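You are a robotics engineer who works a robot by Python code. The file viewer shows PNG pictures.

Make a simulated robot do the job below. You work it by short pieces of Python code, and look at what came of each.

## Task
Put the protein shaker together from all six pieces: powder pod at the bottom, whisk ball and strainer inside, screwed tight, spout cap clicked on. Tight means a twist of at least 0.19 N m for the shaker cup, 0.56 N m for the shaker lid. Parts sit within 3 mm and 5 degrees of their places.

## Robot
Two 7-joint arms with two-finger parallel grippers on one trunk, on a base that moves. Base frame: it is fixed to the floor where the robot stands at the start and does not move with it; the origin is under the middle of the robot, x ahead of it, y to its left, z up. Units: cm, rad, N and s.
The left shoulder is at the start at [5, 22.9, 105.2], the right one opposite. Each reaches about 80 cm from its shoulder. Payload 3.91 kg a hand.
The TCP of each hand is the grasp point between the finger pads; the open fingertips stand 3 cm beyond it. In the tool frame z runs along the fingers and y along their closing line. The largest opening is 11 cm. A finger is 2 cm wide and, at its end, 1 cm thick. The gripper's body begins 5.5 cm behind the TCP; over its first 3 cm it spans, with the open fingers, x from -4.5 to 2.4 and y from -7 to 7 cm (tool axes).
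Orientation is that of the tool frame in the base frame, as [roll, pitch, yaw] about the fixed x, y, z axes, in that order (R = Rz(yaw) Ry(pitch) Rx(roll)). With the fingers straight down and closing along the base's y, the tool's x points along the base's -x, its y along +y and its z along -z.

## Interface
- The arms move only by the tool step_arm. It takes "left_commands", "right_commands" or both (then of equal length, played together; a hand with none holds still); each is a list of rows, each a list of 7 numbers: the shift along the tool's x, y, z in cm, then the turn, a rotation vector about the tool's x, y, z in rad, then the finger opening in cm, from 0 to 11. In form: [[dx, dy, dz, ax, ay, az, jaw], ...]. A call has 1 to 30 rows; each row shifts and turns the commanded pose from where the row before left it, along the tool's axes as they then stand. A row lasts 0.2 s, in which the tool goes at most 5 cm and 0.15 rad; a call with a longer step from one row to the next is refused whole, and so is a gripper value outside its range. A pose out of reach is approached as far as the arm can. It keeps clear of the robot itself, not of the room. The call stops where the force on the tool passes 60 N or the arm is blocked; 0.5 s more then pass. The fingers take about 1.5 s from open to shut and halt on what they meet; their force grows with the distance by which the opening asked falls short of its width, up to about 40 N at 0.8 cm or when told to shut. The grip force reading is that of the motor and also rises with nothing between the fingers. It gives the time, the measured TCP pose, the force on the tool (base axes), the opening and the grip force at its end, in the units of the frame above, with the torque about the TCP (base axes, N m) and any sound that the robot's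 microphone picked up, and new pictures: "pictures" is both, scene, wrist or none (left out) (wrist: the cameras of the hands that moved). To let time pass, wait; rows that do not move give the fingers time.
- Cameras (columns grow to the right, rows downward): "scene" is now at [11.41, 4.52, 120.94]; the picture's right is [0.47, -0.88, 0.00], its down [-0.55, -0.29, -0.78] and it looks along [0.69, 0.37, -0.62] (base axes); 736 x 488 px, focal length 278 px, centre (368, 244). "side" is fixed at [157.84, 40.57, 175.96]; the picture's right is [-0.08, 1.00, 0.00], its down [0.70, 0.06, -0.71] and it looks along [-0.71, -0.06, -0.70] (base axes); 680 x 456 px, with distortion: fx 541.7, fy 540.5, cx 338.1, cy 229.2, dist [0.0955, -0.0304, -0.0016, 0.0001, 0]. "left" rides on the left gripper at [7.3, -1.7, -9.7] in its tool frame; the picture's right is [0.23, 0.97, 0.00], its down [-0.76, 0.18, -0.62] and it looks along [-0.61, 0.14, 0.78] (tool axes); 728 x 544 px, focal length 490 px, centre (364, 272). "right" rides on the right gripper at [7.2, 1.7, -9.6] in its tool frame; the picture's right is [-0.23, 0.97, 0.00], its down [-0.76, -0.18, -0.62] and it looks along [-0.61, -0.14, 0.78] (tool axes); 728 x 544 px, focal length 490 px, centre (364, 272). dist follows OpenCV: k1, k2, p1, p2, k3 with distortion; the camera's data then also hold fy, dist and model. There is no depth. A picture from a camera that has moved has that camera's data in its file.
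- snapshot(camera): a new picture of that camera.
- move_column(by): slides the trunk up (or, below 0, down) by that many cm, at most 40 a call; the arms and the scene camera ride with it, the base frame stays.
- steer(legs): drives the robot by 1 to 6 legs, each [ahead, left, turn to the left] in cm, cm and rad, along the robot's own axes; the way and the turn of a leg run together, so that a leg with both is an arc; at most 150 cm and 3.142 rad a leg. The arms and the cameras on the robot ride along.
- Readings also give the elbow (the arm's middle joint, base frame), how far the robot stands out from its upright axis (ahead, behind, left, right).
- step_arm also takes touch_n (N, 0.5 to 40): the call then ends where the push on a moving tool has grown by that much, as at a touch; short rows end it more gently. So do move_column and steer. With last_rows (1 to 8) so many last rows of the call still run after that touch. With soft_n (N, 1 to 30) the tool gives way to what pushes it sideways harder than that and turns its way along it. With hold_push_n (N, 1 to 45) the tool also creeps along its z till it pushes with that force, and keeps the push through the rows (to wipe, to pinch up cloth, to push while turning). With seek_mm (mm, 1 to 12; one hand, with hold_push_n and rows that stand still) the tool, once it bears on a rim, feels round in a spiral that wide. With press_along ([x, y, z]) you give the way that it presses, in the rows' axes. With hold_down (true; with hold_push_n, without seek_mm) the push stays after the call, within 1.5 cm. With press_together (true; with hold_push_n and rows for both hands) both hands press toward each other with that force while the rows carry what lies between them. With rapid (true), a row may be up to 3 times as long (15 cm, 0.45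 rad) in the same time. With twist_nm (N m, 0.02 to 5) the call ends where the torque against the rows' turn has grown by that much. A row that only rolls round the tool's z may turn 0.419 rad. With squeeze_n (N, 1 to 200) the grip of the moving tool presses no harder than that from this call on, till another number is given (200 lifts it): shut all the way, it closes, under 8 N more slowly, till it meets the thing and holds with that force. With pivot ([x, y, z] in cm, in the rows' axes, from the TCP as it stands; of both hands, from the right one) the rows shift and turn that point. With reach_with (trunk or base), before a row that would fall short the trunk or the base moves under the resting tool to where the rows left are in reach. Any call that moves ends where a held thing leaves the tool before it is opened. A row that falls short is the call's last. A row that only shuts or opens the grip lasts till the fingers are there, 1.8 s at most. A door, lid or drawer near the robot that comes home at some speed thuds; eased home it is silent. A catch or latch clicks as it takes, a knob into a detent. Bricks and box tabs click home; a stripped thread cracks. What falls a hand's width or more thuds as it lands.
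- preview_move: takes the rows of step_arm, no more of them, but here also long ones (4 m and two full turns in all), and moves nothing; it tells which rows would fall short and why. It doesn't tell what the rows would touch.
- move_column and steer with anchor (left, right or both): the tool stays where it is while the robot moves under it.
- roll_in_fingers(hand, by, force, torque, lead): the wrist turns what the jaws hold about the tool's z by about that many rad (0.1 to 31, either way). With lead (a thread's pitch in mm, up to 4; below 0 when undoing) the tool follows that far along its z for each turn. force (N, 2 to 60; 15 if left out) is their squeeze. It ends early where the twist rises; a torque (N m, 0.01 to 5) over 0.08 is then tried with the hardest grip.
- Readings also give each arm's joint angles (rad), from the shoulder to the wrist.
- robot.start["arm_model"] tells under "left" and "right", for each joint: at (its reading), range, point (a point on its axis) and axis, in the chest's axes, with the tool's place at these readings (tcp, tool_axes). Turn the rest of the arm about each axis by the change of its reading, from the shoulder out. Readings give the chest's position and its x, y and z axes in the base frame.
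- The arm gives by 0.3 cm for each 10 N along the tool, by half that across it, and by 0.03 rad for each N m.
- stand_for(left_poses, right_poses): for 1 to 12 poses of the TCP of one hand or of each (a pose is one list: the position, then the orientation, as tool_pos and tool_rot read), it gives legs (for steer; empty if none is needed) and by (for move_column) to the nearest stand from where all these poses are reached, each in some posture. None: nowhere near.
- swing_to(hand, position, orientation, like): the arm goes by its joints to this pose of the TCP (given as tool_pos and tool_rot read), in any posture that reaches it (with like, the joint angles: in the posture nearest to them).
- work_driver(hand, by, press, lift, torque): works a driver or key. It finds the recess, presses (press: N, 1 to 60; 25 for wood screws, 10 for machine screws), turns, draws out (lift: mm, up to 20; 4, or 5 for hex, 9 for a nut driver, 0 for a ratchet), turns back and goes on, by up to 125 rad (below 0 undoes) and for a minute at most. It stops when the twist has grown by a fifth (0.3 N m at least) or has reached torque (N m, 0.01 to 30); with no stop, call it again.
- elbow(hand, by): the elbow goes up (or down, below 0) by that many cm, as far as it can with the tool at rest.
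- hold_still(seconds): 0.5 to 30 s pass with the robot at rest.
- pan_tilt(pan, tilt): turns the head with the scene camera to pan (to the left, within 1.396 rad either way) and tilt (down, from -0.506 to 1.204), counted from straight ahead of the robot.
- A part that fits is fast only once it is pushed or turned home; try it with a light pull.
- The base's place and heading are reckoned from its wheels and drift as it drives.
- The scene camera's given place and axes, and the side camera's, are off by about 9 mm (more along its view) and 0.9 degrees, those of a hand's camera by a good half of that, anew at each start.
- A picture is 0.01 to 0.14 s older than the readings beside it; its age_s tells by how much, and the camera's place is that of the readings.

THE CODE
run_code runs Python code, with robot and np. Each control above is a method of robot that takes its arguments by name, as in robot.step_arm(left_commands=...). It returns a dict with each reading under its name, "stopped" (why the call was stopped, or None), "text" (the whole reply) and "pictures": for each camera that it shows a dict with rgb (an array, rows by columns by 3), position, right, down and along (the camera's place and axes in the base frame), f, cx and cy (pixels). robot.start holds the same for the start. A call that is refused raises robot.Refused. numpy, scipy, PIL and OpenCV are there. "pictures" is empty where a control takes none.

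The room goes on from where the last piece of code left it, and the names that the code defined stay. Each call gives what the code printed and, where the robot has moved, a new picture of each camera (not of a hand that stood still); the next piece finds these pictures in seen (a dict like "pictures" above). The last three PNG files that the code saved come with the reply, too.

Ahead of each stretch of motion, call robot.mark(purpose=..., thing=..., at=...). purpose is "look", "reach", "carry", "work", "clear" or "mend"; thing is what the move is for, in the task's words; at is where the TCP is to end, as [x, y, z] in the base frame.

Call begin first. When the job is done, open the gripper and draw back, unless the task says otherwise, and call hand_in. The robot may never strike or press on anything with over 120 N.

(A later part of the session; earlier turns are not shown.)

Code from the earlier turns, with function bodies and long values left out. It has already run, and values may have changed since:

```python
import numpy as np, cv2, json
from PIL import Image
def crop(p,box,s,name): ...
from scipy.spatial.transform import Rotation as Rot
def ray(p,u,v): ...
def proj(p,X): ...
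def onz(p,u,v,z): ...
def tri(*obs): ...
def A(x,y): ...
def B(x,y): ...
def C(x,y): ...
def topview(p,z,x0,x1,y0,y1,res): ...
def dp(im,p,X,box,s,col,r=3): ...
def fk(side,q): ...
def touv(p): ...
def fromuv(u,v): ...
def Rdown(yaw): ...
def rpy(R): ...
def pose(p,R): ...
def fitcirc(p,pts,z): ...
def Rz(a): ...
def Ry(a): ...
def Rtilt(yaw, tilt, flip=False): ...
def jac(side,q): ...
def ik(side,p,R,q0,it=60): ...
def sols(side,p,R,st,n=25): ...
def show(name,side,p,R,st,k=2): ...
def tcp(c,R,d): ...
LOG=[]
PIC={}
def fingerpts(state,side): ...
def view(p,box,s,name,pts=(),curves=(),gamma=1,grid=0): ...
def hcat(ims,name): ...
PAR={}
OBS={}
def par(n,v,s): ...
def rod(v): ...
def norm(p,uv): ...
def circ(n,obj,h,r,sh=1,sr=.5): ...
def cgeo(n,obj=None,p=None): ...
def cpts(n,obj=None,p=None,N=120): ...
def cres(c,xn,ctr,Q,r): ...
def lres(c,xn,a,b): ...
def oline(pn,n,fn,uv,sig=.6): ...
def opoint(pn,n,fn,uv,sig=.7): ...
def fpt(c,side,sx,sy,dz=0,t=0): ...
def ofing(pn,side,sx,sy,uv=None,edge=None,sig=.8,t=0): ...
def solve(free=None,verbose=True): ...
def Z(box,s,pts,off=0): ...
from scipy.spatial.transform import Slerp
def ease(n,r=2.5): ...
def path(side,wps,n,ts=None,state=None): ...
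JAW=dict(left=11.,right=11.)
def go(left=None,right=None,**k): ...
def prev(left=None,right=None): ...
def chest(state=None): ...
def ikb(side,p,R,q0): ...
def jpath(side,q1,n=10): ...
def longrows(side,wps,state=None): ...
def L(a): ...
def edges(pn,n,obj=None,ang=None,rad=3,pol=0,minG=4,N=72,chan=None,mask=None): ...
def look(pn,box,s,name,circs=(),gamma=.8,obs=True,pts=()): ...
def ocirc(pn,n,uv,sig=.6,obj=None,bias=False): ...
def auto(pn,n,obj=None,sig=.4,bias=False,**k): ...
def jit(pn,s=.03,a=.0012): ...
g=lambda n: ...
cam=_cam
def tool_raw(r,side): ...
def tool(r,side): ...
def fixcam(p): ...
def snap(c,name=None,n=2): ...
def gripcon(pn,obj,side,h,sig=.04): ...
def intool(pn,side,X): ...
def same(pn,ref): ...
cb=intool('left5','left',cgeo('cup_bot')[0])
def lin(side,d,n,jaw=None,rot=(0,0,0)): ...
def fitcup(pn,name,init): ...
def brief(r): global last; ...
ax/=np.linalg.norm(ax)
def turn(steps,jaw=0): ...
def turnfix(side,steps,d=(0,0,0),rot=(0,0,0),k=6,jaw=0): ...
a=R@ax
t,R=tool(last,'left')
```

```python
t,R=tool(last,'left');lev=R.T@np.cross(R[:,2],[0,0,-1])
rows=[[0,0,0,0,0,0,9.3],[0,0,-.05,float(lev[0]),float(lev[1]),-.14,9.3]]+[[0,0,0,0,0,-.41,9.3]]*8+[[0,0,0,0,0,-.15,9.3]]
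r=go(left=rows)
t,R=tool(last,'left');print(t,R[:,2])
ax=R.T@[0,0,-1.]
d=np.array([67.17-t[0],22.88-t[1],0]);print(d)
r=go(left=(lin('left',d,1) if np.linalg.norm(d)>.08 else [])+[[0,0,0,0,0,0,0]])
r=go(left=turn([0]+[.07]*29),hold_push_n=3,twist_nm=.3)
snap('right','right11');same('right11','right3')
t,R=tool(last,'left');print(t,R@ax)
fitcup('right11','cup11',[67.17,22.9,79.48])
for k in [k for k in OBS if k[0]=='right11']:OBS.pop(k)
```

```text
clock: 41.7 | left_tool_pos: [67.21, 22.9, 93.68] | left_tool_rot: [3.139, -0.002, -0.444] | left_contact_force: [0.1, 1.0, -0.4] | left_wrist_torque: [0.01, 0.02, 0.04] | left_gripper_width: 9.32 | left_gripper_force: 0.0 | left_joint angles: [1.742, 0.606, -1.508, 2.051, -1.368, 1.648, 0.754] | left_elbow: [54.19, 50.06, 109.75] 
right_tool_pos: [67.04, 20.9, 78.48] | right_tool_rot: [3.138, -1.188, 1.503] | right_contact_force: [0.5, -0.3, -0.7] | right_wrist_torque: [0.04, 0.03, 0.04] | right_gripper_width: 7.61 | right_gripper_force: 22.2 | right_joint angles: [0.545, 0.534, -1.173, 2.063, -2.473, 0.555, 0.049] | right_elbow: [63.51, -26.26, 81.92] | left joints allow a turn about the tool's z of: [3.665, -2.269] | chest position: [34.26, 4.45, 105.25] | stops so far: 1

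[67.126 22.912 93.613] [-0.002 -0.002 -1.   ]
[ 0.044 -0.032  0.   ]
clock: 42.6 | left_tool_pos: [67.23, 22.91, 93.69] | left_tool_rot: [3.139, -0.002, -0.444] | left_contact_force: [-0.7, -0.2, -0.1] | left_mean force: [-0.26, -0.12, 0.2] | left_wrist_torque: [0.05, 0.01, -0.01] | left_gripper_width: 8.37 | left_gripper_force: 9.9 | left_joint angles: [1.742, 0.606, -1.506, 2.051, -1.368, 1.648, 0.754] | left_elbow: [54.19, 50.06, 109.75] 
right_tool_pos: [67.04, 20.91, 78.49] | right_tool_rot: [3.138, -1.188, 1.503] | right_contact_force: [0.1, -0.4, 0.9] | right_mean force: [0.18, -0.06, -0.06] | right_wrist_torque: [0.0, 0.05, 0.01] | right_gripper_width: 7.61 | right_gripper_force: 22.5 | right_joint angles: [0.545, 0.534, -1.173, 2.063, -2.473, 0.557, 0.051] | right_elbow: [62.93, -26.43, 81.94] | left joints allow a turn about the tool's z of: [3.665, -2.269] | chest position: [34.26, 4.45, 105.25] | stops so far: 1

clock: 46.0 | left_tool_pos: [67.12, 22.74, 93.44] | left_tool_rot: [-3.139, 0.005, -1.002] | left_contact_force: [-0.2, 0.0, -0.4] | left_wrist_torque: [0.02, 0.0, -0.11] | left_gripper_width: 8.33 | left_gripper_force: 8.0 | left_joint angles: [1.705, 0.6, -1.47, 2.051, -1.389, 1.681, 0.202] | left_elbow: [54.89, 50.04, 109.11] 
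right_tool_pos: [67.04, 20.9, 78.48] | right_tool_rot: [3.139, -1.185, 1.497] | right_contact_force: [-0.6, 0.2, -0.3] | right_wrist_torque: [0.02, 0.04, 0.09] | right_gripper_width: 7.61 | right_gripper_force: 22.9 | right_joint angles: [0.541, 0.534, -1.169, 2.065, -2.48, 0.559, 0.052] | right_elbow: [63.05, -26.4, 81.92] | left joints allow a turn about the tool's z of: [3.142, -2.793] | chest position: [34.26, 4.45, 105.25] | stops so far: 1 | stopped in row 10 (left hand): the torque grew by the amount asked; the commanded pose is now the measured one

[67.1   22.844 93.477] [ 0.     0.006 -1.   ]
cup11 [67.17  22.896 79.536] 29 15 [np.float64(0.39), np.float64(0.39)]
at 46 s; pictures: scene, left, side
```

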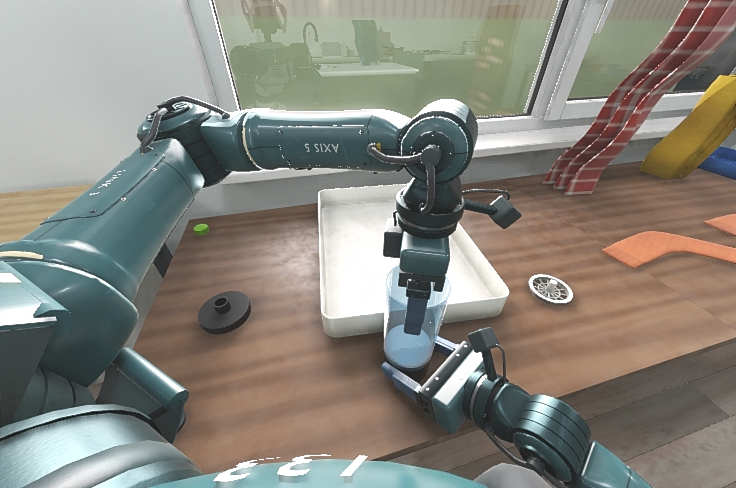

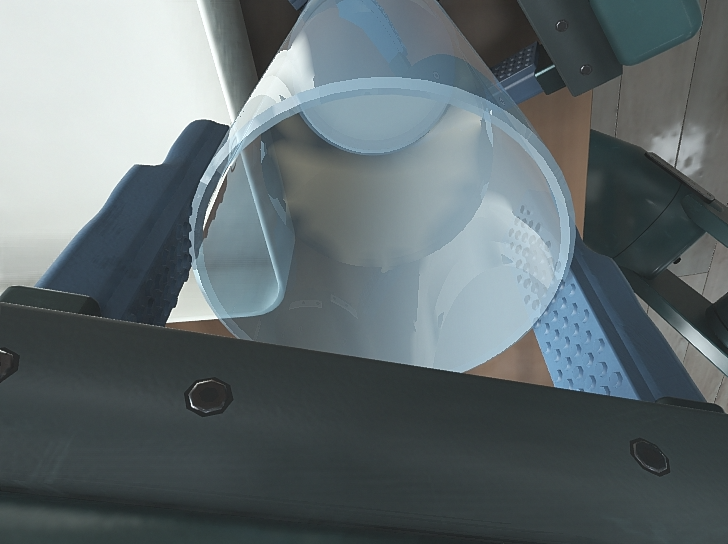

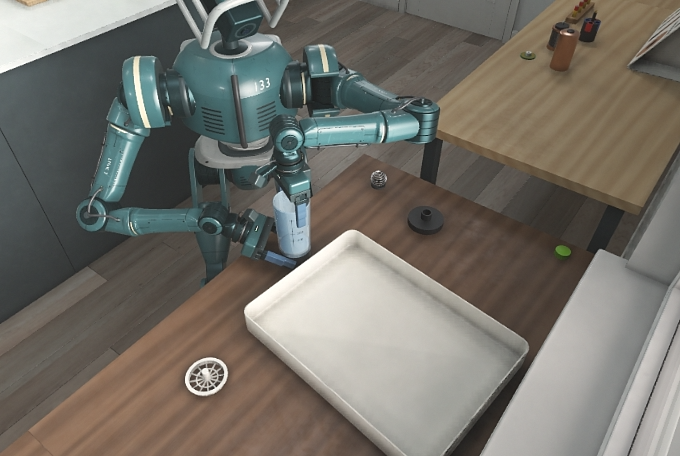

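```python
r=go(left=turn([0,.01,.01,.01,.01,0,0,0]),twist_nm=.55,squeeze_n=20)
```

```text
clock: 48.8 | left_tool_pos: [67.17, 22.75, 93.45] | left_tool_rot: [-3.139, 0.003, -1.028] | left_contact_force: [0.4, -0.4, 0.7] | left_mean force: [0.68, -0.33, 0.1] | left_wrist_torque: [-0.01, -0.05, 0.3] | left_gripper_width: 8.24 | left_gripper_force: 18.9 | left_joint angles: [1.703, 0.6, -1.466, 2.049, -1.391, 1.682, 0.178] | left_elbow: [54.89, 50.04, 109.11] 
right_tool_pos: [67.13, 20.99, 78.68] | right_tool_rot: [3.137, -1.186, 1.486] | right_contact_force: [0.1, 0.2, 0.7] | right_mean force: [-0.35, 0.29, 0.95] | right_wrist_torque: [0.02, -0.03, -0.31] | right_gripper_width: 7.61 | right_gripper_force: 23.0 | right_joint angles: [0.525, 0.527, -1.157, 2.07, -2.506, 0.569, 0.066] | right_elbow: [62.75, -26.14, 81.59] | left joints allow a turn about the tool's z of: [3.142, -3.316] | chest position: [34.27, 4.45, 105.25] | stops so far: 1
at 49 s; pictures: scene, side
```

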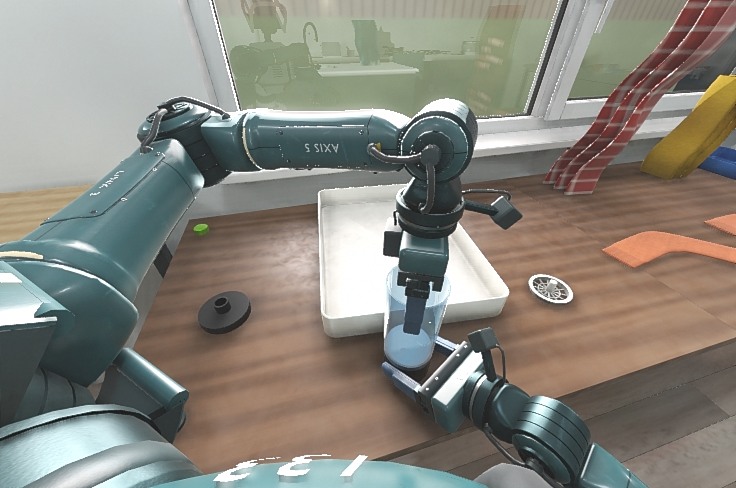

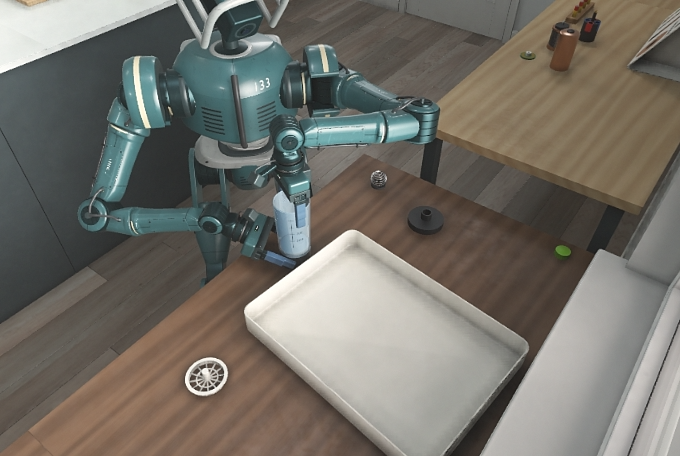

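```python
par('ballz',[2.5,2.3],np.array([.5,.3]));circ('ring','ball',0,2.1,.01)
def osph(pn,uv,sig=.7,fn=None):
    xn=norm(PIC[pn],uv);xn/=np.linalg.norm(xn,axis=1)[:,None]
    fn=fn or (lambda c:np.r_[PAR['ball'],PAR['zt'][0]+PAR['ballz'][0]])
    def f(c):
        v=np.c_[c['right'],c['down'],c['along']].T@(fn(c)-c['position']);D=np.linalg.norm(v)
        return (np.arccos(xn@v/D)-np.arcsin(PAR['ballz'][1]/D))*c['f']
    OBS[(pn,'ball')]=(f,1/sig,np.array(uv))
osph('left0',Z((480,0),4,[(421,125),(275,284),(146,160),(385,218),(200,258),(365,12),(175,62)]))
osph('side1',[A(153,190),A(236,190),A(195,150)])
osph('scene0',[C(278,630),C(369,622),C(322,583)])
solve(['ball','ballz'],('ball',))
bc=np.r_[PAR['ball'],PAR['zt'][0]+PAR['ballz'][0]]
t,R=tool(last,'left')
for yaw in (3.7,4.1,4.5):
  for tl in (.5,.65):
    Rb=Rtilt(yaw,tl,True);print(yaw,tl,ikb('left',tcp(bc,Rb,2.4),Rb,[1.5,1.5,-1.6,2.3,-1.5,1.2,-2])[0])
    prev(longrows('left',[(t+[0,0,6],R,10),([52,42,95],Rdown(1.5),8),(tcp(bc,Rb,8),Rb,7),(tcp(bc,Rb,2.4),Rb,7),(tcp(bc,Rb,5)+[0,0,4],Rb,5),([55,38,101],Rdown(1),5),([67.2,22.9,101],Rdown(.5),5),([67.2,22.9,95],Rdown(.5),5)]))
```

```text
cost 186.36875830218116
ball [36.276 42.416] +- [0.044 0.077]
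ballz [2.297 2.289] +- [0.182 0.027]
big: [(('left1', 'eleft-11'), 1.0), (('right1', 'fright1-1'), 1.1), (('right1', 'eright1-1'), 1.6), (('right1', 'fright-1-1'), 0.8), (('right1', 'eright-1-1'), 1.7), (('right1', 'fright-11'), 1.1), (('right1', 'eright-11'), 1.3), (('scene0', 'lid_bot'), 0.9), (('left1', 'cup_fl'), 1.0), (('right3', 'pod_pow'), 0.9), (('right4', 'pod_pow'), 0.9), (('right3', 'pod_neck'), 1.5), (('right3', 'pod_sh'), 1.4), (('left5', 'cup_top'), 1.2), (('left5', 'cup_in'), 2.7), (('right7', 'cup_bot'), 1.1)]
3.7 0.5 [ 1.342  1.9   -1.797  2.432 -1.493  1.567 -2.334]
every row is in reach
3.7 0.65 [ 1.317  1.798 -1.802  2.327 -1.385  1.632 -2.343]
every row is in reach
4.1 0.5 [ 1.343  2.031 -1.807  2.384 -1.389  1.457 -2.162]
every row is in reach
4.1 0.65 [ 1.32   1.945 -1.819  2.27  -1.265  1.509 -2.216]
every row is in reach
4.5 0.5 [ 1.329  2.173 -1.827  2.367 -1.31   1.322 -1.983]
every row is in reach
4.5 0.65 [ 1.311  2.106 -1.849  2.251 -1.162  1.363 -2.083]
every row is in reach
at 49 s; pictures: scene, side
```

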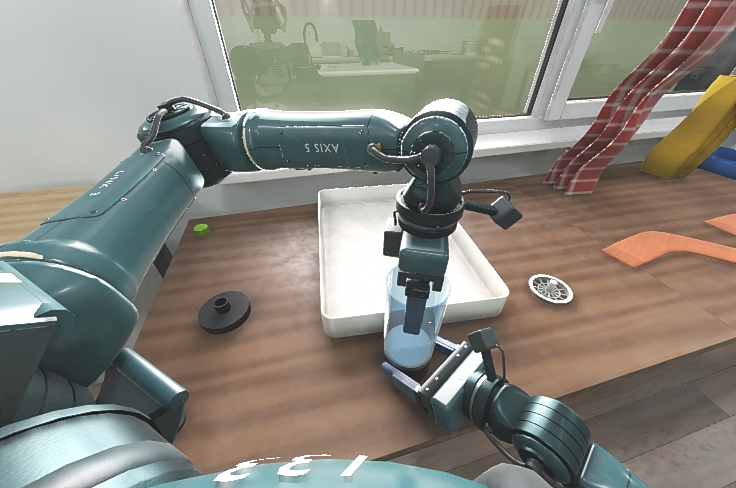

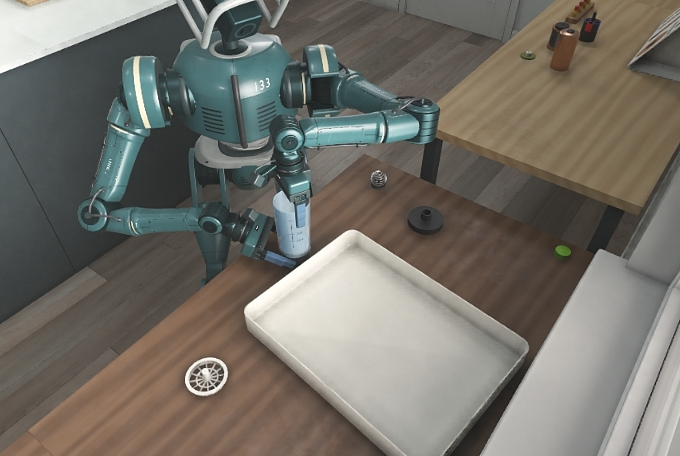

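```python
Rb=Rtilt(4.2,.55,True);t,R=tool(last,'left')
robot.mark(purpose='reach',thing='whisk ball',at=L(tcp(bc,Rb,2.3)))
JAW['left']=9.8
ll=[[0,0,0,0,0,0,9.8]]+path('left',[(t+[0,0,5.6],R,9.8),([58,34,98],Rdown(1.8),8.5),(tcp(bc,Rb,8),Rb,7)],17,ts=[.2,.48,1])
prev(ll)
r=go(left=ll)
for c in ('scene','left','side'):snap(c,c+'12')
c=cam('left12');print(proj(c,bc))
v=bc-c['position'];v/=np.linalg.norm(v);e1=np.cross(v,[0,0,1]);e1/=np.linalg.norm(e1);e2=np.cross(v,e1);aa=np.linspace(0,6.28,60)
u0,v0=proj(c,bc)[0].astype(int);bx=(u0-90,max(v0-90,0),u0+90,v0+90);print(bx)
view(c,bx,6,'a.png',curves=[bc+2.3*(np.outer(np.cos(aa),e1)+np.outer(np.sin(aa),e2))])
```

```text
left max step 4.49 cm 0.116 rad
every row is in reach
clock: 53.1 | left_tool_pos: [38.48, 46.5, 84.2] | left_tool_rot: [3.141, -0.552, -2.095] | left_contact_force: [-1.1, 1.1, 0.3] | left_wrist_torque: [-0.01, -0.03, 0.0] | left_gripper_width: 7.08 | left_gripper_force: 0.0 | left_joint angles: [1.422, 2.04, -1.656, 2.267, -1.196, 1.66, -2.149] | left_elbow: [14.35, 52.51, 106.56] 
right_tool_pos: [67.1, 20.98, 78.67] | right_tool_rot: [-3.14, -1.189, 1.492] | right_contact_force: [1.1, -0.4, 0.6] | right_wrist_torque: [0.0, 0.02, 0.01] | right_gripper_width: 7.61 | right_gripper_force: 22.9 | right_joint angles: [0.536, 0.532, -1.166, 2.066, -2.487, 0.562, 0.058] | right_elbow: [62.98, -26.11, 81.79] | left joints allow a turn about the tool's z of: [0.873, -5.236] | chest position: [34.26, 4.44, 105.22] | stops so far: 1

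[[371.283 110.681]]
(np.int64(281), np.int64(20), np.int64(461), np.int64(200))
at 53 s; pictures: scene, left, side, a.png
```

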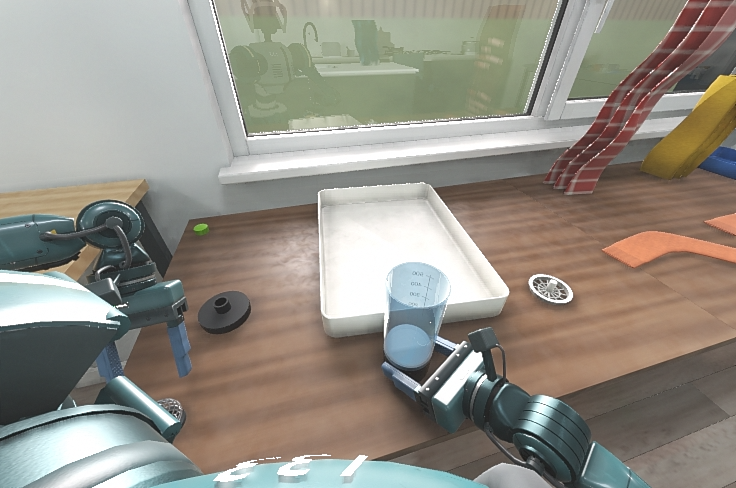

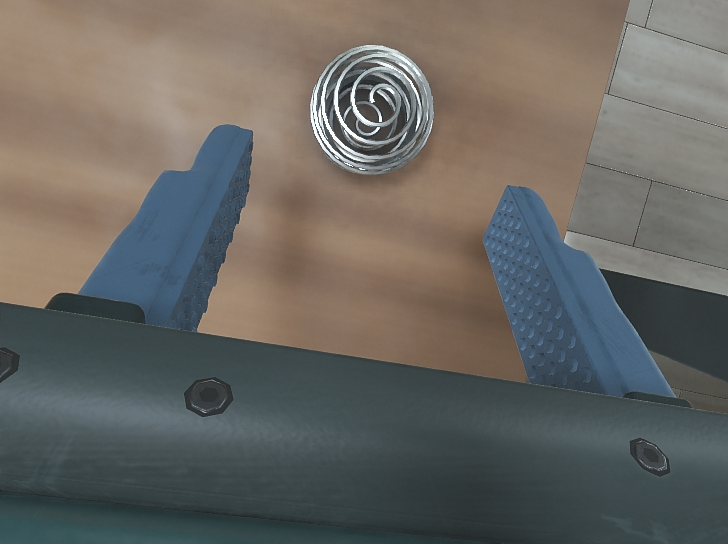

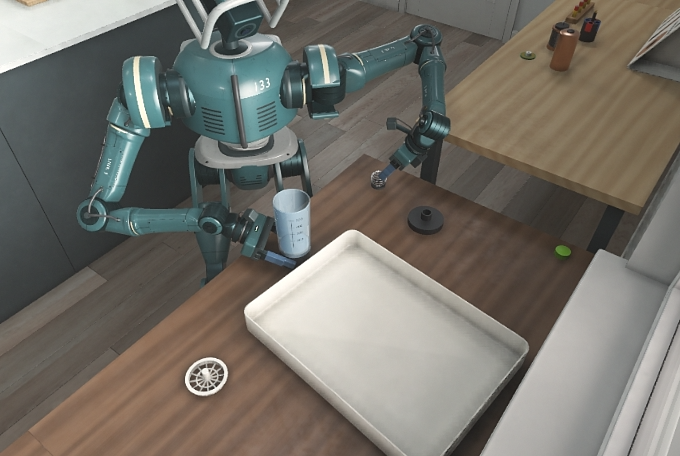

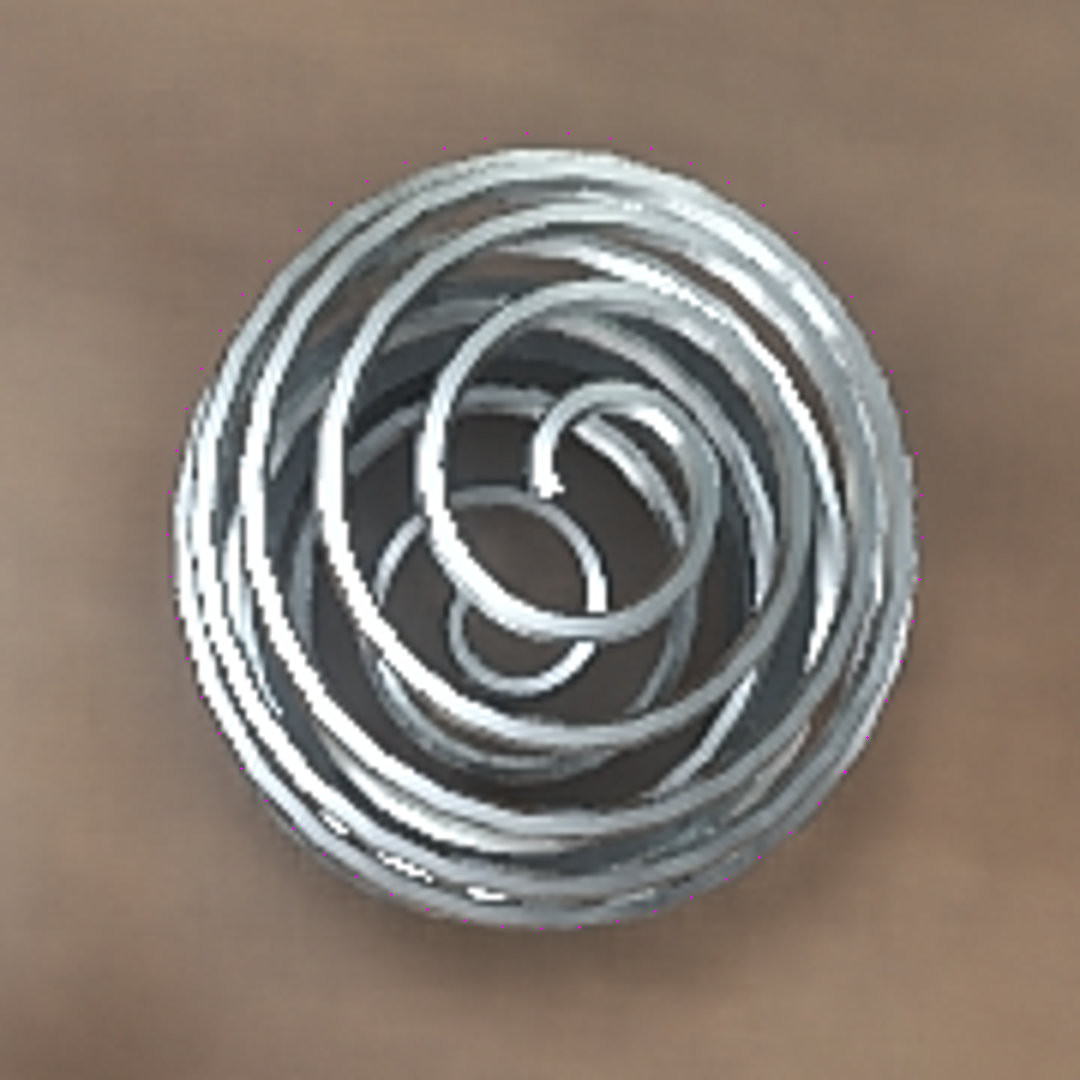

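```python
jit('left12',.05,.001)
osph('left12',Z((281,20),6,[(173,530),(917,540),(550,149),(550,929),(280,275),(805,275),(810,815),(285,810)]))
par('cupA',[67.17,22.9,79.5],np.array([.1,.1,.15]));same('scene12','scene2')
print(auto('scene12','cup_top','cupA',ang=(100,260),pol=1,rad=2.5,sig=.8),auto('side12','cup_top','cupA',ang=(100,260),pol=-1,rad=2,sig=.8))
solve(['ball','ballz','cupA','j_left12'],('ball','cupA'))
bc=np.r_[PAR['ball'],PAR['zt'][0]+PAR['ballz'][0]]
r=go(left=path('left',[(tcp(bc,Rb,2.25),Rb,6.2)],6)+[[0,0,0,0,0,0,0]],squeeze_n=12)
snap('left','left13')
look('scene12',(370,245,470,385),8,'a.png',[('cup_top','cupA')])
```

```text
31 33
cost 192.45964747532858
ball [36.287 42.451] +- [0.031 0.037]
ballz [2.225 2.253] +- [0.1   0.016]
cupA [67.175 22.909 79.608] +- [0.057 0.053 0.055]
big: [(('left1', 'eleft-11'), 1.0), (('right1', 'fright1-1'), 1.1), (('right1', 'eright1-1'), 1.6), (('right1', 'fright-1-1'), 0.8), (('right1', 'eright-1-1'), 1.7), (('right1', 'fright-11'), 1.1), (('right1', 'eright-11'), 1.3), (('scene0', 'lid_bot'), 0.9), (('left1', 'cup_fl'), 1.0), (('right3', 'pod_pow'), 0.9), (('right4', 'pod_pow'), 0.9), (('right3', 'pod_neck'), 1.5), (('right3', 'pod_sh'), 1.4), (('left5', 'cup_top'), 1.2), (('left5', 'cup_in'), 2.7), (('right7', 'cup_bot'), 1.1)]
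left max step 1.45 cm 0.003 rad
clock: 56.6 | left_tool_pos: [36.85, 43.31, 79.21] | left_tool_rot: [3.139, -0.547, -2.087] | left_contact_force: [0.1, 0.5, 0.8] | left_wrist_torque: [-0.01, 0.06, 0.0] | left_gripper_width: 4.45 | left_gripper_force: 10.3 | left_joint angles: [1.384, 2.042, -1.854, 2.34, -1.34, 1.461, -2.133] | left_elbow: [13.83, 52.36, 107.06] 
right_tool_pos: [67.1, 20.99, 78.67] | right_tool_rot: [-3.14, -1.189, 1.492] | right_contact_force: [-0.4, 0.4, 0.4] | right_wrist_torque: [-0.01, -0.02, 0.03] | right_gripper_width: 7.61 | right_gripper_force: 23.1 | right_joint angles: [0.534, 0.532, -1.166, 2.065, -2.487, 0.56, 0.056] | right_elbow: [62.83, -26.18, 81.77] | left joints allow a turn about the tool's z of: [0.873, -5.236] | chest position: [34.27, 4.36, 105.26] | stops so far: 1
at 57 s; pictures: scene, left, side, a.png
```

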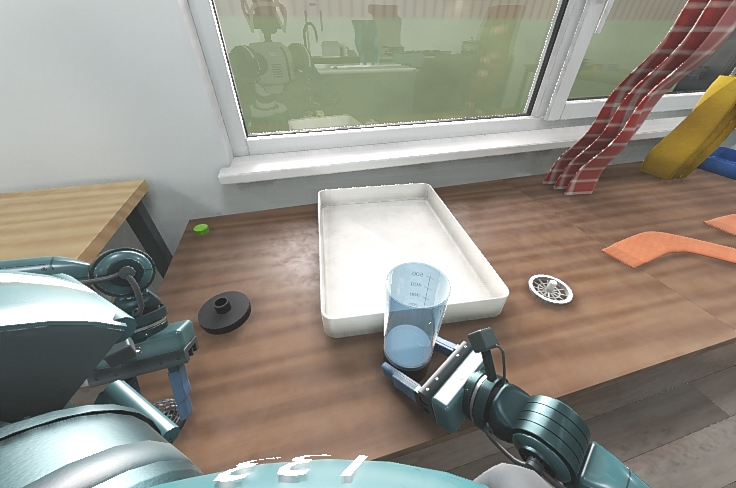

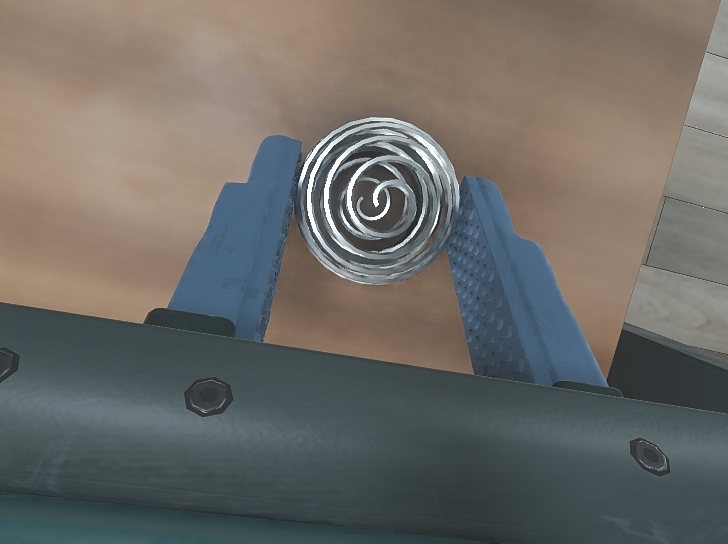

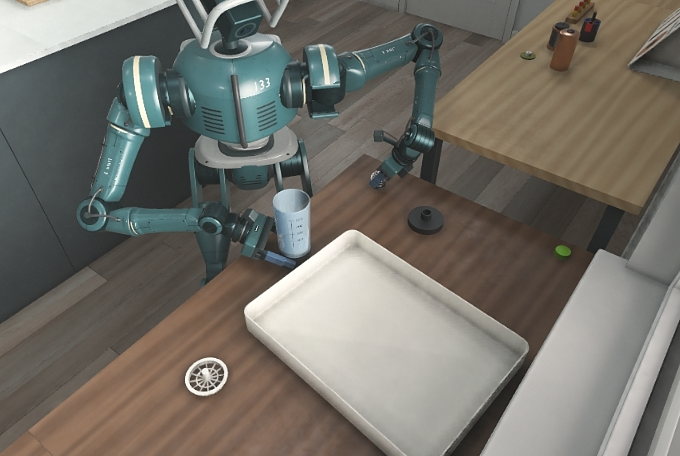

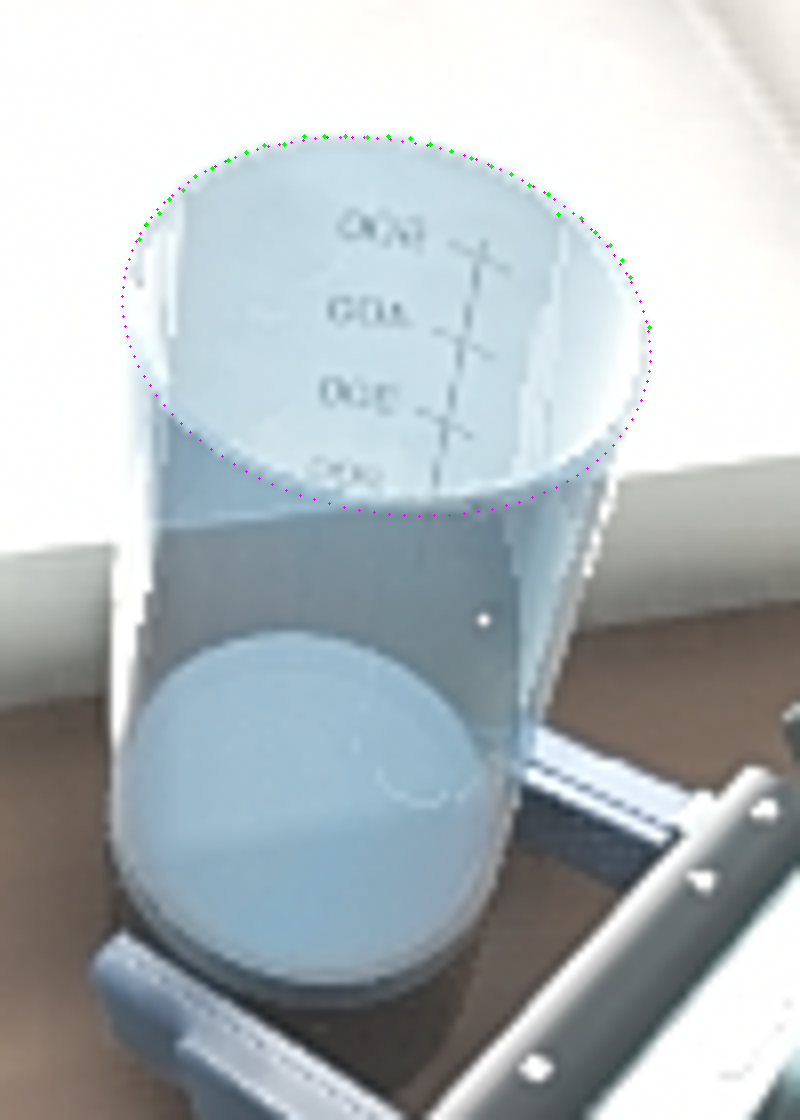

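```python
c=cam('left13');t,R=tool(c['state'],'left')
for uv in [(302,141),(265,138),(249,181),(224,184),(204,232),(169,307),(468,177),(496,184),(518,238),(540,244),(572,300),(607,385)]:
    o,d=ray(c,*uv);o=R.T@(o-t);d=R.T@d;print(uv,o+d*(.9-o[0])/d[0])
cA=PAR['cupA'][:2].copy();t,R=tool(last,'left')
robot.mark(purpose='carry',thing='whisk ball',at=L([*cA,95.3]))
Rc=Rdown(1.0)
Rm=Slerp([0,1],Rot.from_matrix([R,Rc]))
ll=path('left',[(t+[.3,.4,3.5],R,0),([50,40,95],Rm(.45).as_matrix(),0),([62,29,101],Rm(.9).as_matrix(),0),([*cA,99.8],Rc,0)],17,ts=[.1,.52,.85,1])
prev(ll)
r=go(left=ll)
for c in ('scene','left','side'):snap(c,c+'14')
look('left14',(200,0,560,320),3.5,'a.png',[('cup_top','cupA'),('cup_in','cupA')])
```

```text
(302, 141) [ 0.9   -2.271  3.099]
(265, 138) [ 0.9   -3.217  2.808]
(249, 181) [ 0.9   -3.202  0.468]
(224, 184) [ 0.9   -3.681  0.132]
(204, 232) [ 0.9   -3.641 -1.717]
(169, 307) [ 0.9   -3.651 -3.794]
(468, 177) [0.9   2.44  3.055]
(496, 184) [0.9   3.265 2.987]
(518, 238) [0.9   3.228 0.3  ]
(540, 244) [0.9   3.775 0.223]
(572, 300) [ 0.9    3.901 -1.753]
(607, 385) [ 0.9    3.758 -3.984]
left max step 3.75 cm 0.049 rad
every row is in reach
clock: 60.5 | left_tool_pos: [67.42, 23.27, 99.68] | left_tool_rot: [3.138, -0.004, -2.137] | left_contact_force: [0.9, -0.2, 0.4] | left_wrist_torque: [0.02, -0.01, 0.01] | left_gripper_width: 4.45 | left_gripper_force: 10.6 | left_joint angles: [1.833, 0.588, -1.417, 1.967, -1.243, 1.758, -0.969] | left_elbow: [54.31, 49.49, 112.53] 
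right_tool_pos: [67.1, 20.99, 78.67] | right_tool_rot: [-3.14, -1.189, 1.492] | right_contact_force: [0.5, 0.2, -0.7] | right_wrist_torque: [-0.01, 0.01, 0.0] | right_gripper_width: 7.61 | right_gripper_force: 22.8 | right_joint angles: [0.536, 0.532, -1.166, 2.065, -2.487, 0.562, 0.058] | right_elbow: [62.86, -26.53, 82.01] | left joints allow a turn about the tool's z of: [2.094, -4.538] | chest position: [34.18, 4.33, 105.21] | stops so far: 1
at 60 s; pictures: scene, left, side, a.png
```

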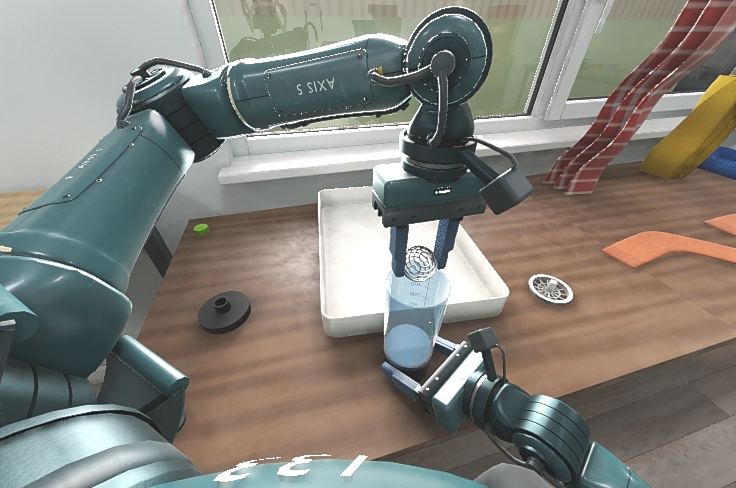

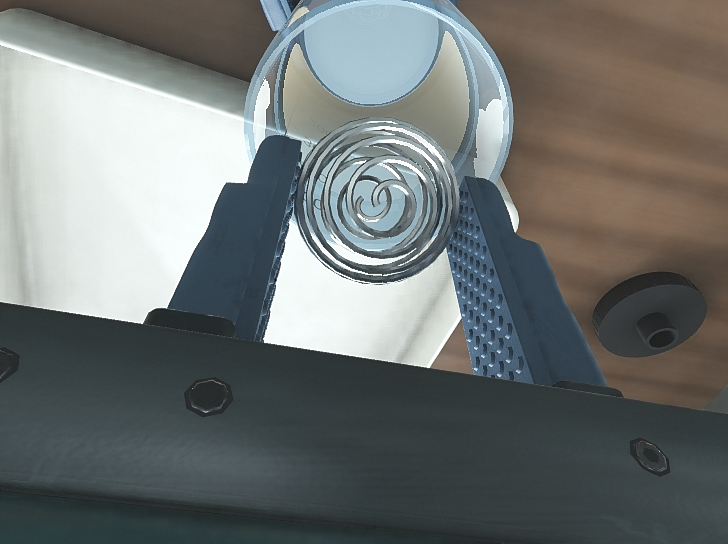

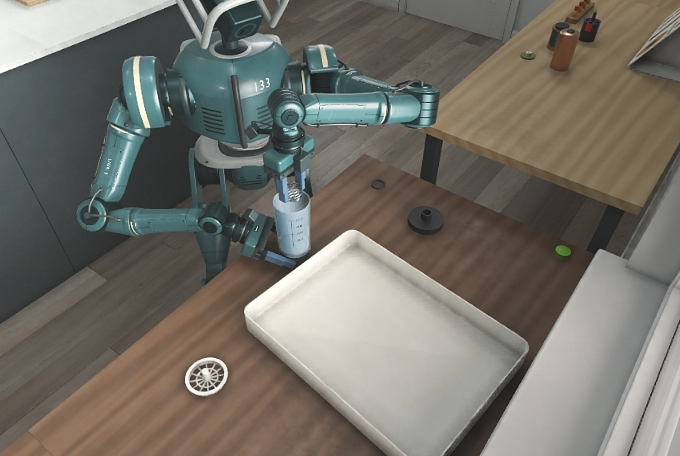

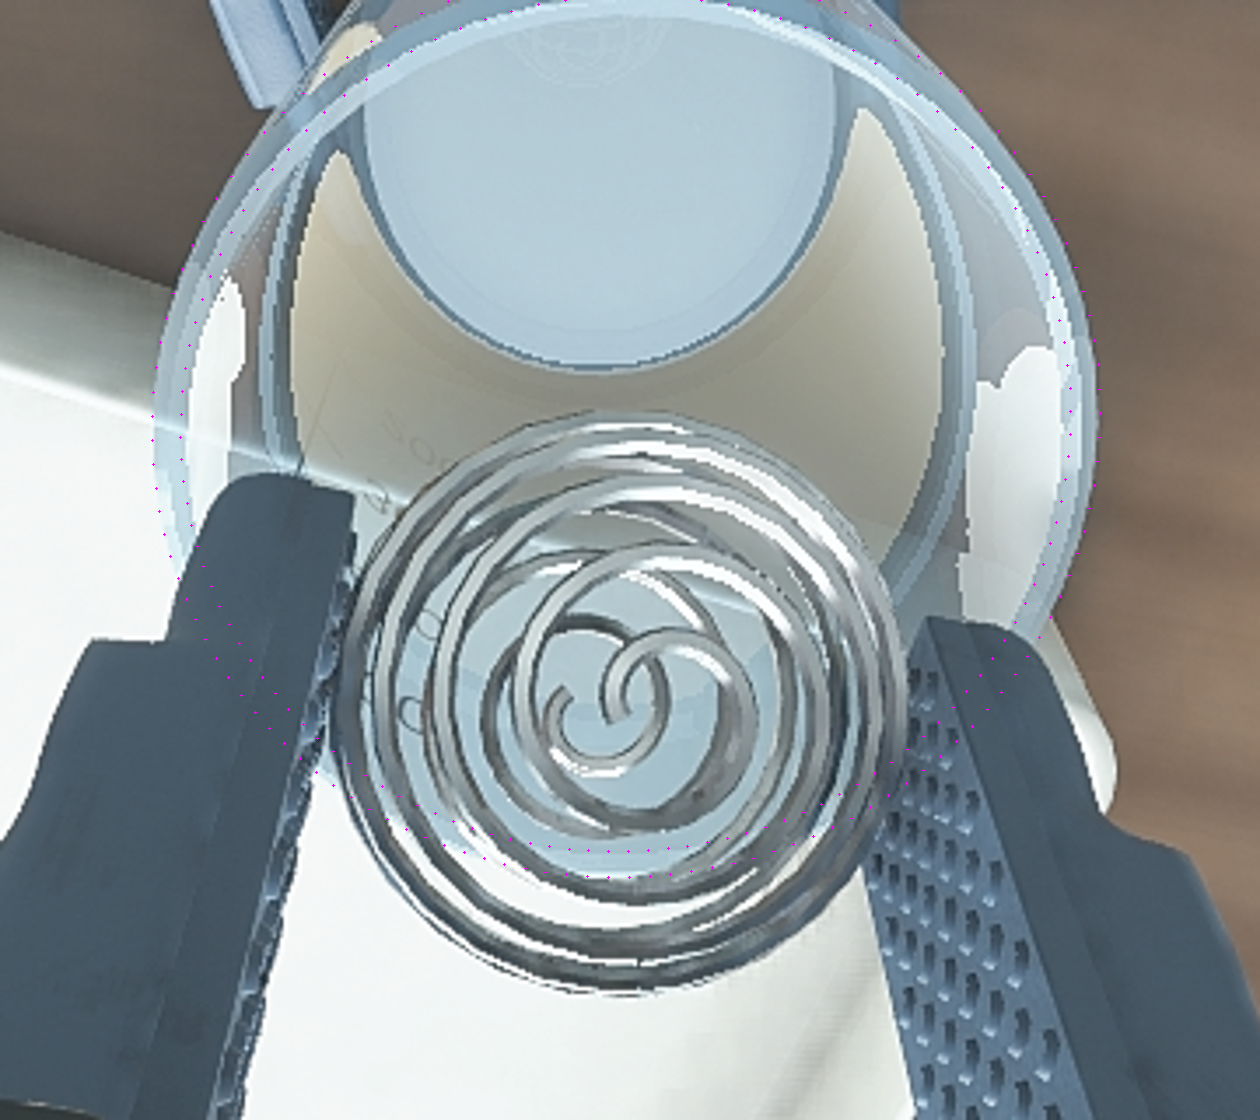

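```python
ll=path('left',[([*cA,97.6],Rc,0),([*cA,94.85],Rc,0)],7)+[[0,0,0,0,0,0,5.05],[0,0,0,0,0,0,5.05]]
r=go(left=ll)
for c in ('scene','left','right'):snap(c,c+'15')
Image.fromarray(PIC['right15']['rgb']).save('a.png')
```

```text
left max step 0.93 cm 0.003 rad
clock: 62.5 | left_tool_pos: [67.15, 22.79, 94.77] | left_tool_rot: [-3.138, -0.001, -2.143] | left_contact_force: [0.5, 0.3, 0.7] | left_mean force: [0.05, -0.37, -0.11] | left_wrist_torque: [0.03, 0.02, 0.01] | left_gripper_width: 5.1 | left_gripper_force: 0.0 | left_joint angles: [1.747, 0.602, -1.47, 2.042, -1.349, 1.681, -0.944] | left_elbow: [54.07, 49.98, 110.07] 
right_tool_pos: [67.1, 20.99, 78.67] | right_tool_rot: [-3.14, -1.189, 1.492] | right_contact_force: [-0.2, -0.1, -0.4] | right_mean force: [0.28, -0.08, 0.03] | right_wrist_torque: [0.0, 0.0, -0.01] | right_gripper_width: 7.61 | right_gripper_force: 23.1 | right_joint angles: [0.536, 0.532, -1.166, 2.066, -2.487, 0.562, 0.058] | right_elbow: [62.86, -26.53, 82.01] | left joints allow a turn about the tool's z of: [2.094, -4.014] | chest position: [34.19, 4.33, 105.21] | heard: thud | stops so far: 1
at 63 s; pictures: scene, left, side, a.png
```

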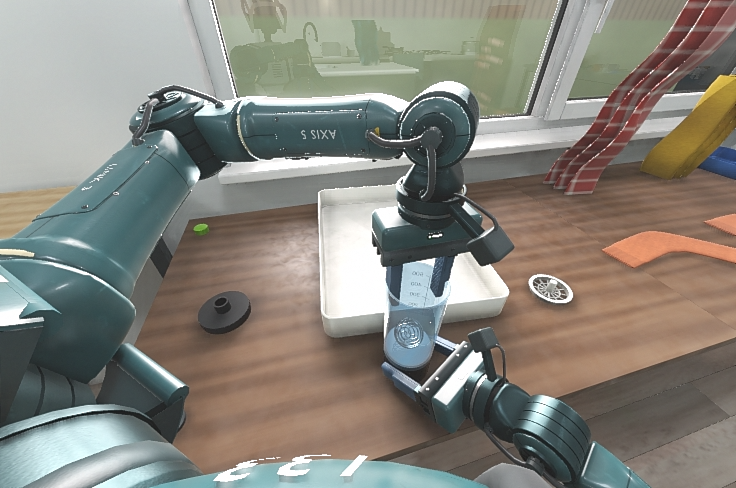

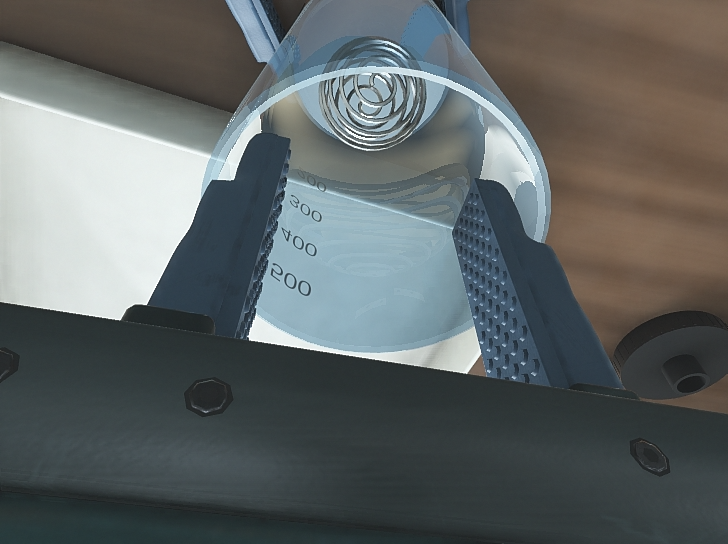

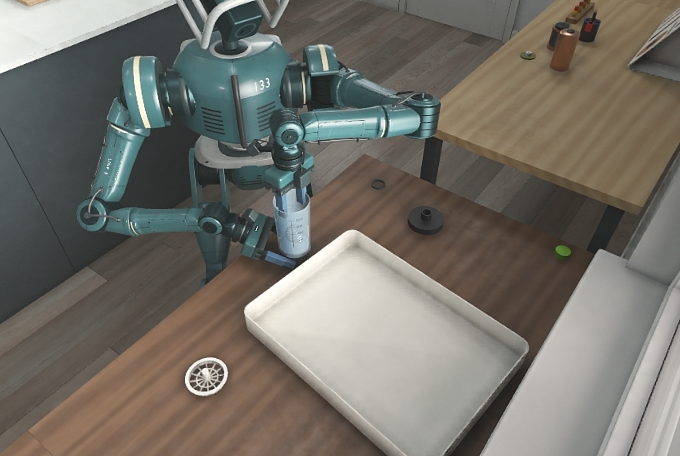

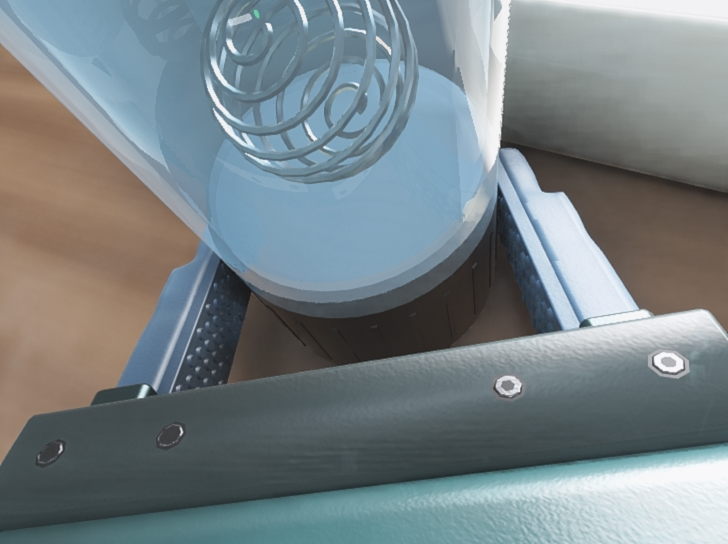

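```python
for pn in ('left14','left15'):jit(pn,.06,.001)
print(auto('left14','cup_top','cupA',ang=[(-110,-35),(35,110)],rad=3,sig=.6,minG=5),auto('left15','cup_top','cupA',ang=[(-80,80),(140,220)],rad=4,sig=.8,minG=5,mask=lambda u,v:v<175 or 270<u<460))
print(auto('left14','lid_top',ang=[(95,160),(200,265)],pol=1,rad=3),auto('left14','lid_bot',ang=(-70,70),pol=1,rad=3,sig=.7),auto('left15','lid_bot',ang=(-60,60),pol=1,rad=3,sig=.7))
solve(verbose=('lid','cupA','str','knob','j_left1','zt'))
hcat([look('left14',(580,260,720,370),6,None,['lid_top','lid_bot','spout']),look('scene12',(515,260,585,315),10,None,['str_out','knob'])],'a.png')
ZT=PAR['zt'][0];kn=np.r_[PAR['strainer'],ZT+2.0];li=PAR['lid'].copy()
Rs=Rtilt(.43,.27,True);t,R=tool(last,'right');RC=Rtilt(1.5,np.radians(84),True)
for hd in (1.0,1.3,1.6):
    R2=Rtilt(hd,.27,True);k2=np.r_[cA,95.5]
    prev(None,longrows('right',[(t-R[:,2]*6,R,10),([85,5,88],Rtilt(.9,.7,True),6),(tcp(kn,Rs,8),Rs,4),(tcp(kn,Rs,2.2),Rs,4),(tcp(kn,Rs,2.2)+[-2,0,6],Rs,2),(tcp(k2,R2,2.2)+[0,0,4],R2,2),(tcp(k2,R2,2.2),R2,2),(tcp(k2,R2,2.2)+[0,0,4],R2,3),([67,9,95],Rtilt(1.5,.9,True),11),(tcp([*cA,83.5],RC,10),RC,11),(tcp([*cA,83.5],RC,1),RC,11)]))
```

```text
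27 16
28 29 24
cost 220.72982889046966
zt [74.925] +- [0.058]
lid [50.979 55.599] +- [0.04  0.042]
strainer [101.747   9.695] +- [0.091 0.078]
lid_top [1.708 4.701] +- [0.049 0.018]
lid_bot [-0.001  4.74 ] +- [0.01  0.035]
str_out [1.127 4.227] +- [0.088 0.062]
str_in [1.  3.5] +- [1.  0.5]
knob [2.964 0.726] +- [0.124 0.054]
j_left12 [ 0.008 -0.001  0.021 -0.    -0.     0.   ] +- [0.042 0.045 0.05  0.001 0.001 0.001]
cupA [67.162 22.896 79.568] +- [0.035 0.037 0.068]
j_left14 [-0.025 -0.011  0.053 -0.001 -0.     0.   ] +- [0.036 0.039 0.043 0.001 0.001 0.001]
j_left15 [ 0.01   0.036 -0.037  0.001  0.001 -0.   ] +- [0.034 0.038 0.041 0.001 0.001 0.001]
big: [(('right1', 'fright1-1'), 1.1), (('right1', 'eright1-1'), 1.7), (('right1', 'fright-1-1'), 0.8), (('right1', 'eright-1-1'), 1.8), (('right1', 'fright-11'), 1.1), (('right1', 'eright-11'), 1.3), (('scene1', 'lid_bot'), 0.9), (('scene0', 'lid_bot'), 0.9), (('left1', 'cup_fl'), 1.0), (('right3', 'pod_pow'), 0.9), (('right4', 'pod_pow'), 0.9), (('right3', 'pod_neck'), 1.5), (('right3', 'pod_sh'), 1.4), (('left5', 'cup_top'), 1.2), (('left5', 'cup_in'), 2.7), (('left5', 'cup_flin'), 0.9), (('right7', 'cup_bot'), 1.0), (('left15', 'cup_top'), 1.1)]
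right hand would fall short: row 6, 7, 8, 9 (row 6: the arm would meet the other arm; short by 9.2 cm and 0.14 rad; another posture of the arm reaches the last pose; with reach_with the robot looks for a place from which the rows are in reach)
right hand would fall short: row 6, 7, 8, 9 (row 6: the arm would meet the other arm; short by 9.2 cm and 0.209 rad; another posture of the arm reaches the last pose; with reach_with the robot looks for a place from which the rows are in reach)
right hand would fall short: row 6, 7, 8, 9 (row 6: the arm would meet the other arm; short by 8.6 cm and 0.262 rad; another posture of the arm reaches the last pose; with reach_with the robot looks for a place from which the rows are in reach)
at 63 s; pictures: scene, side, a.png
```

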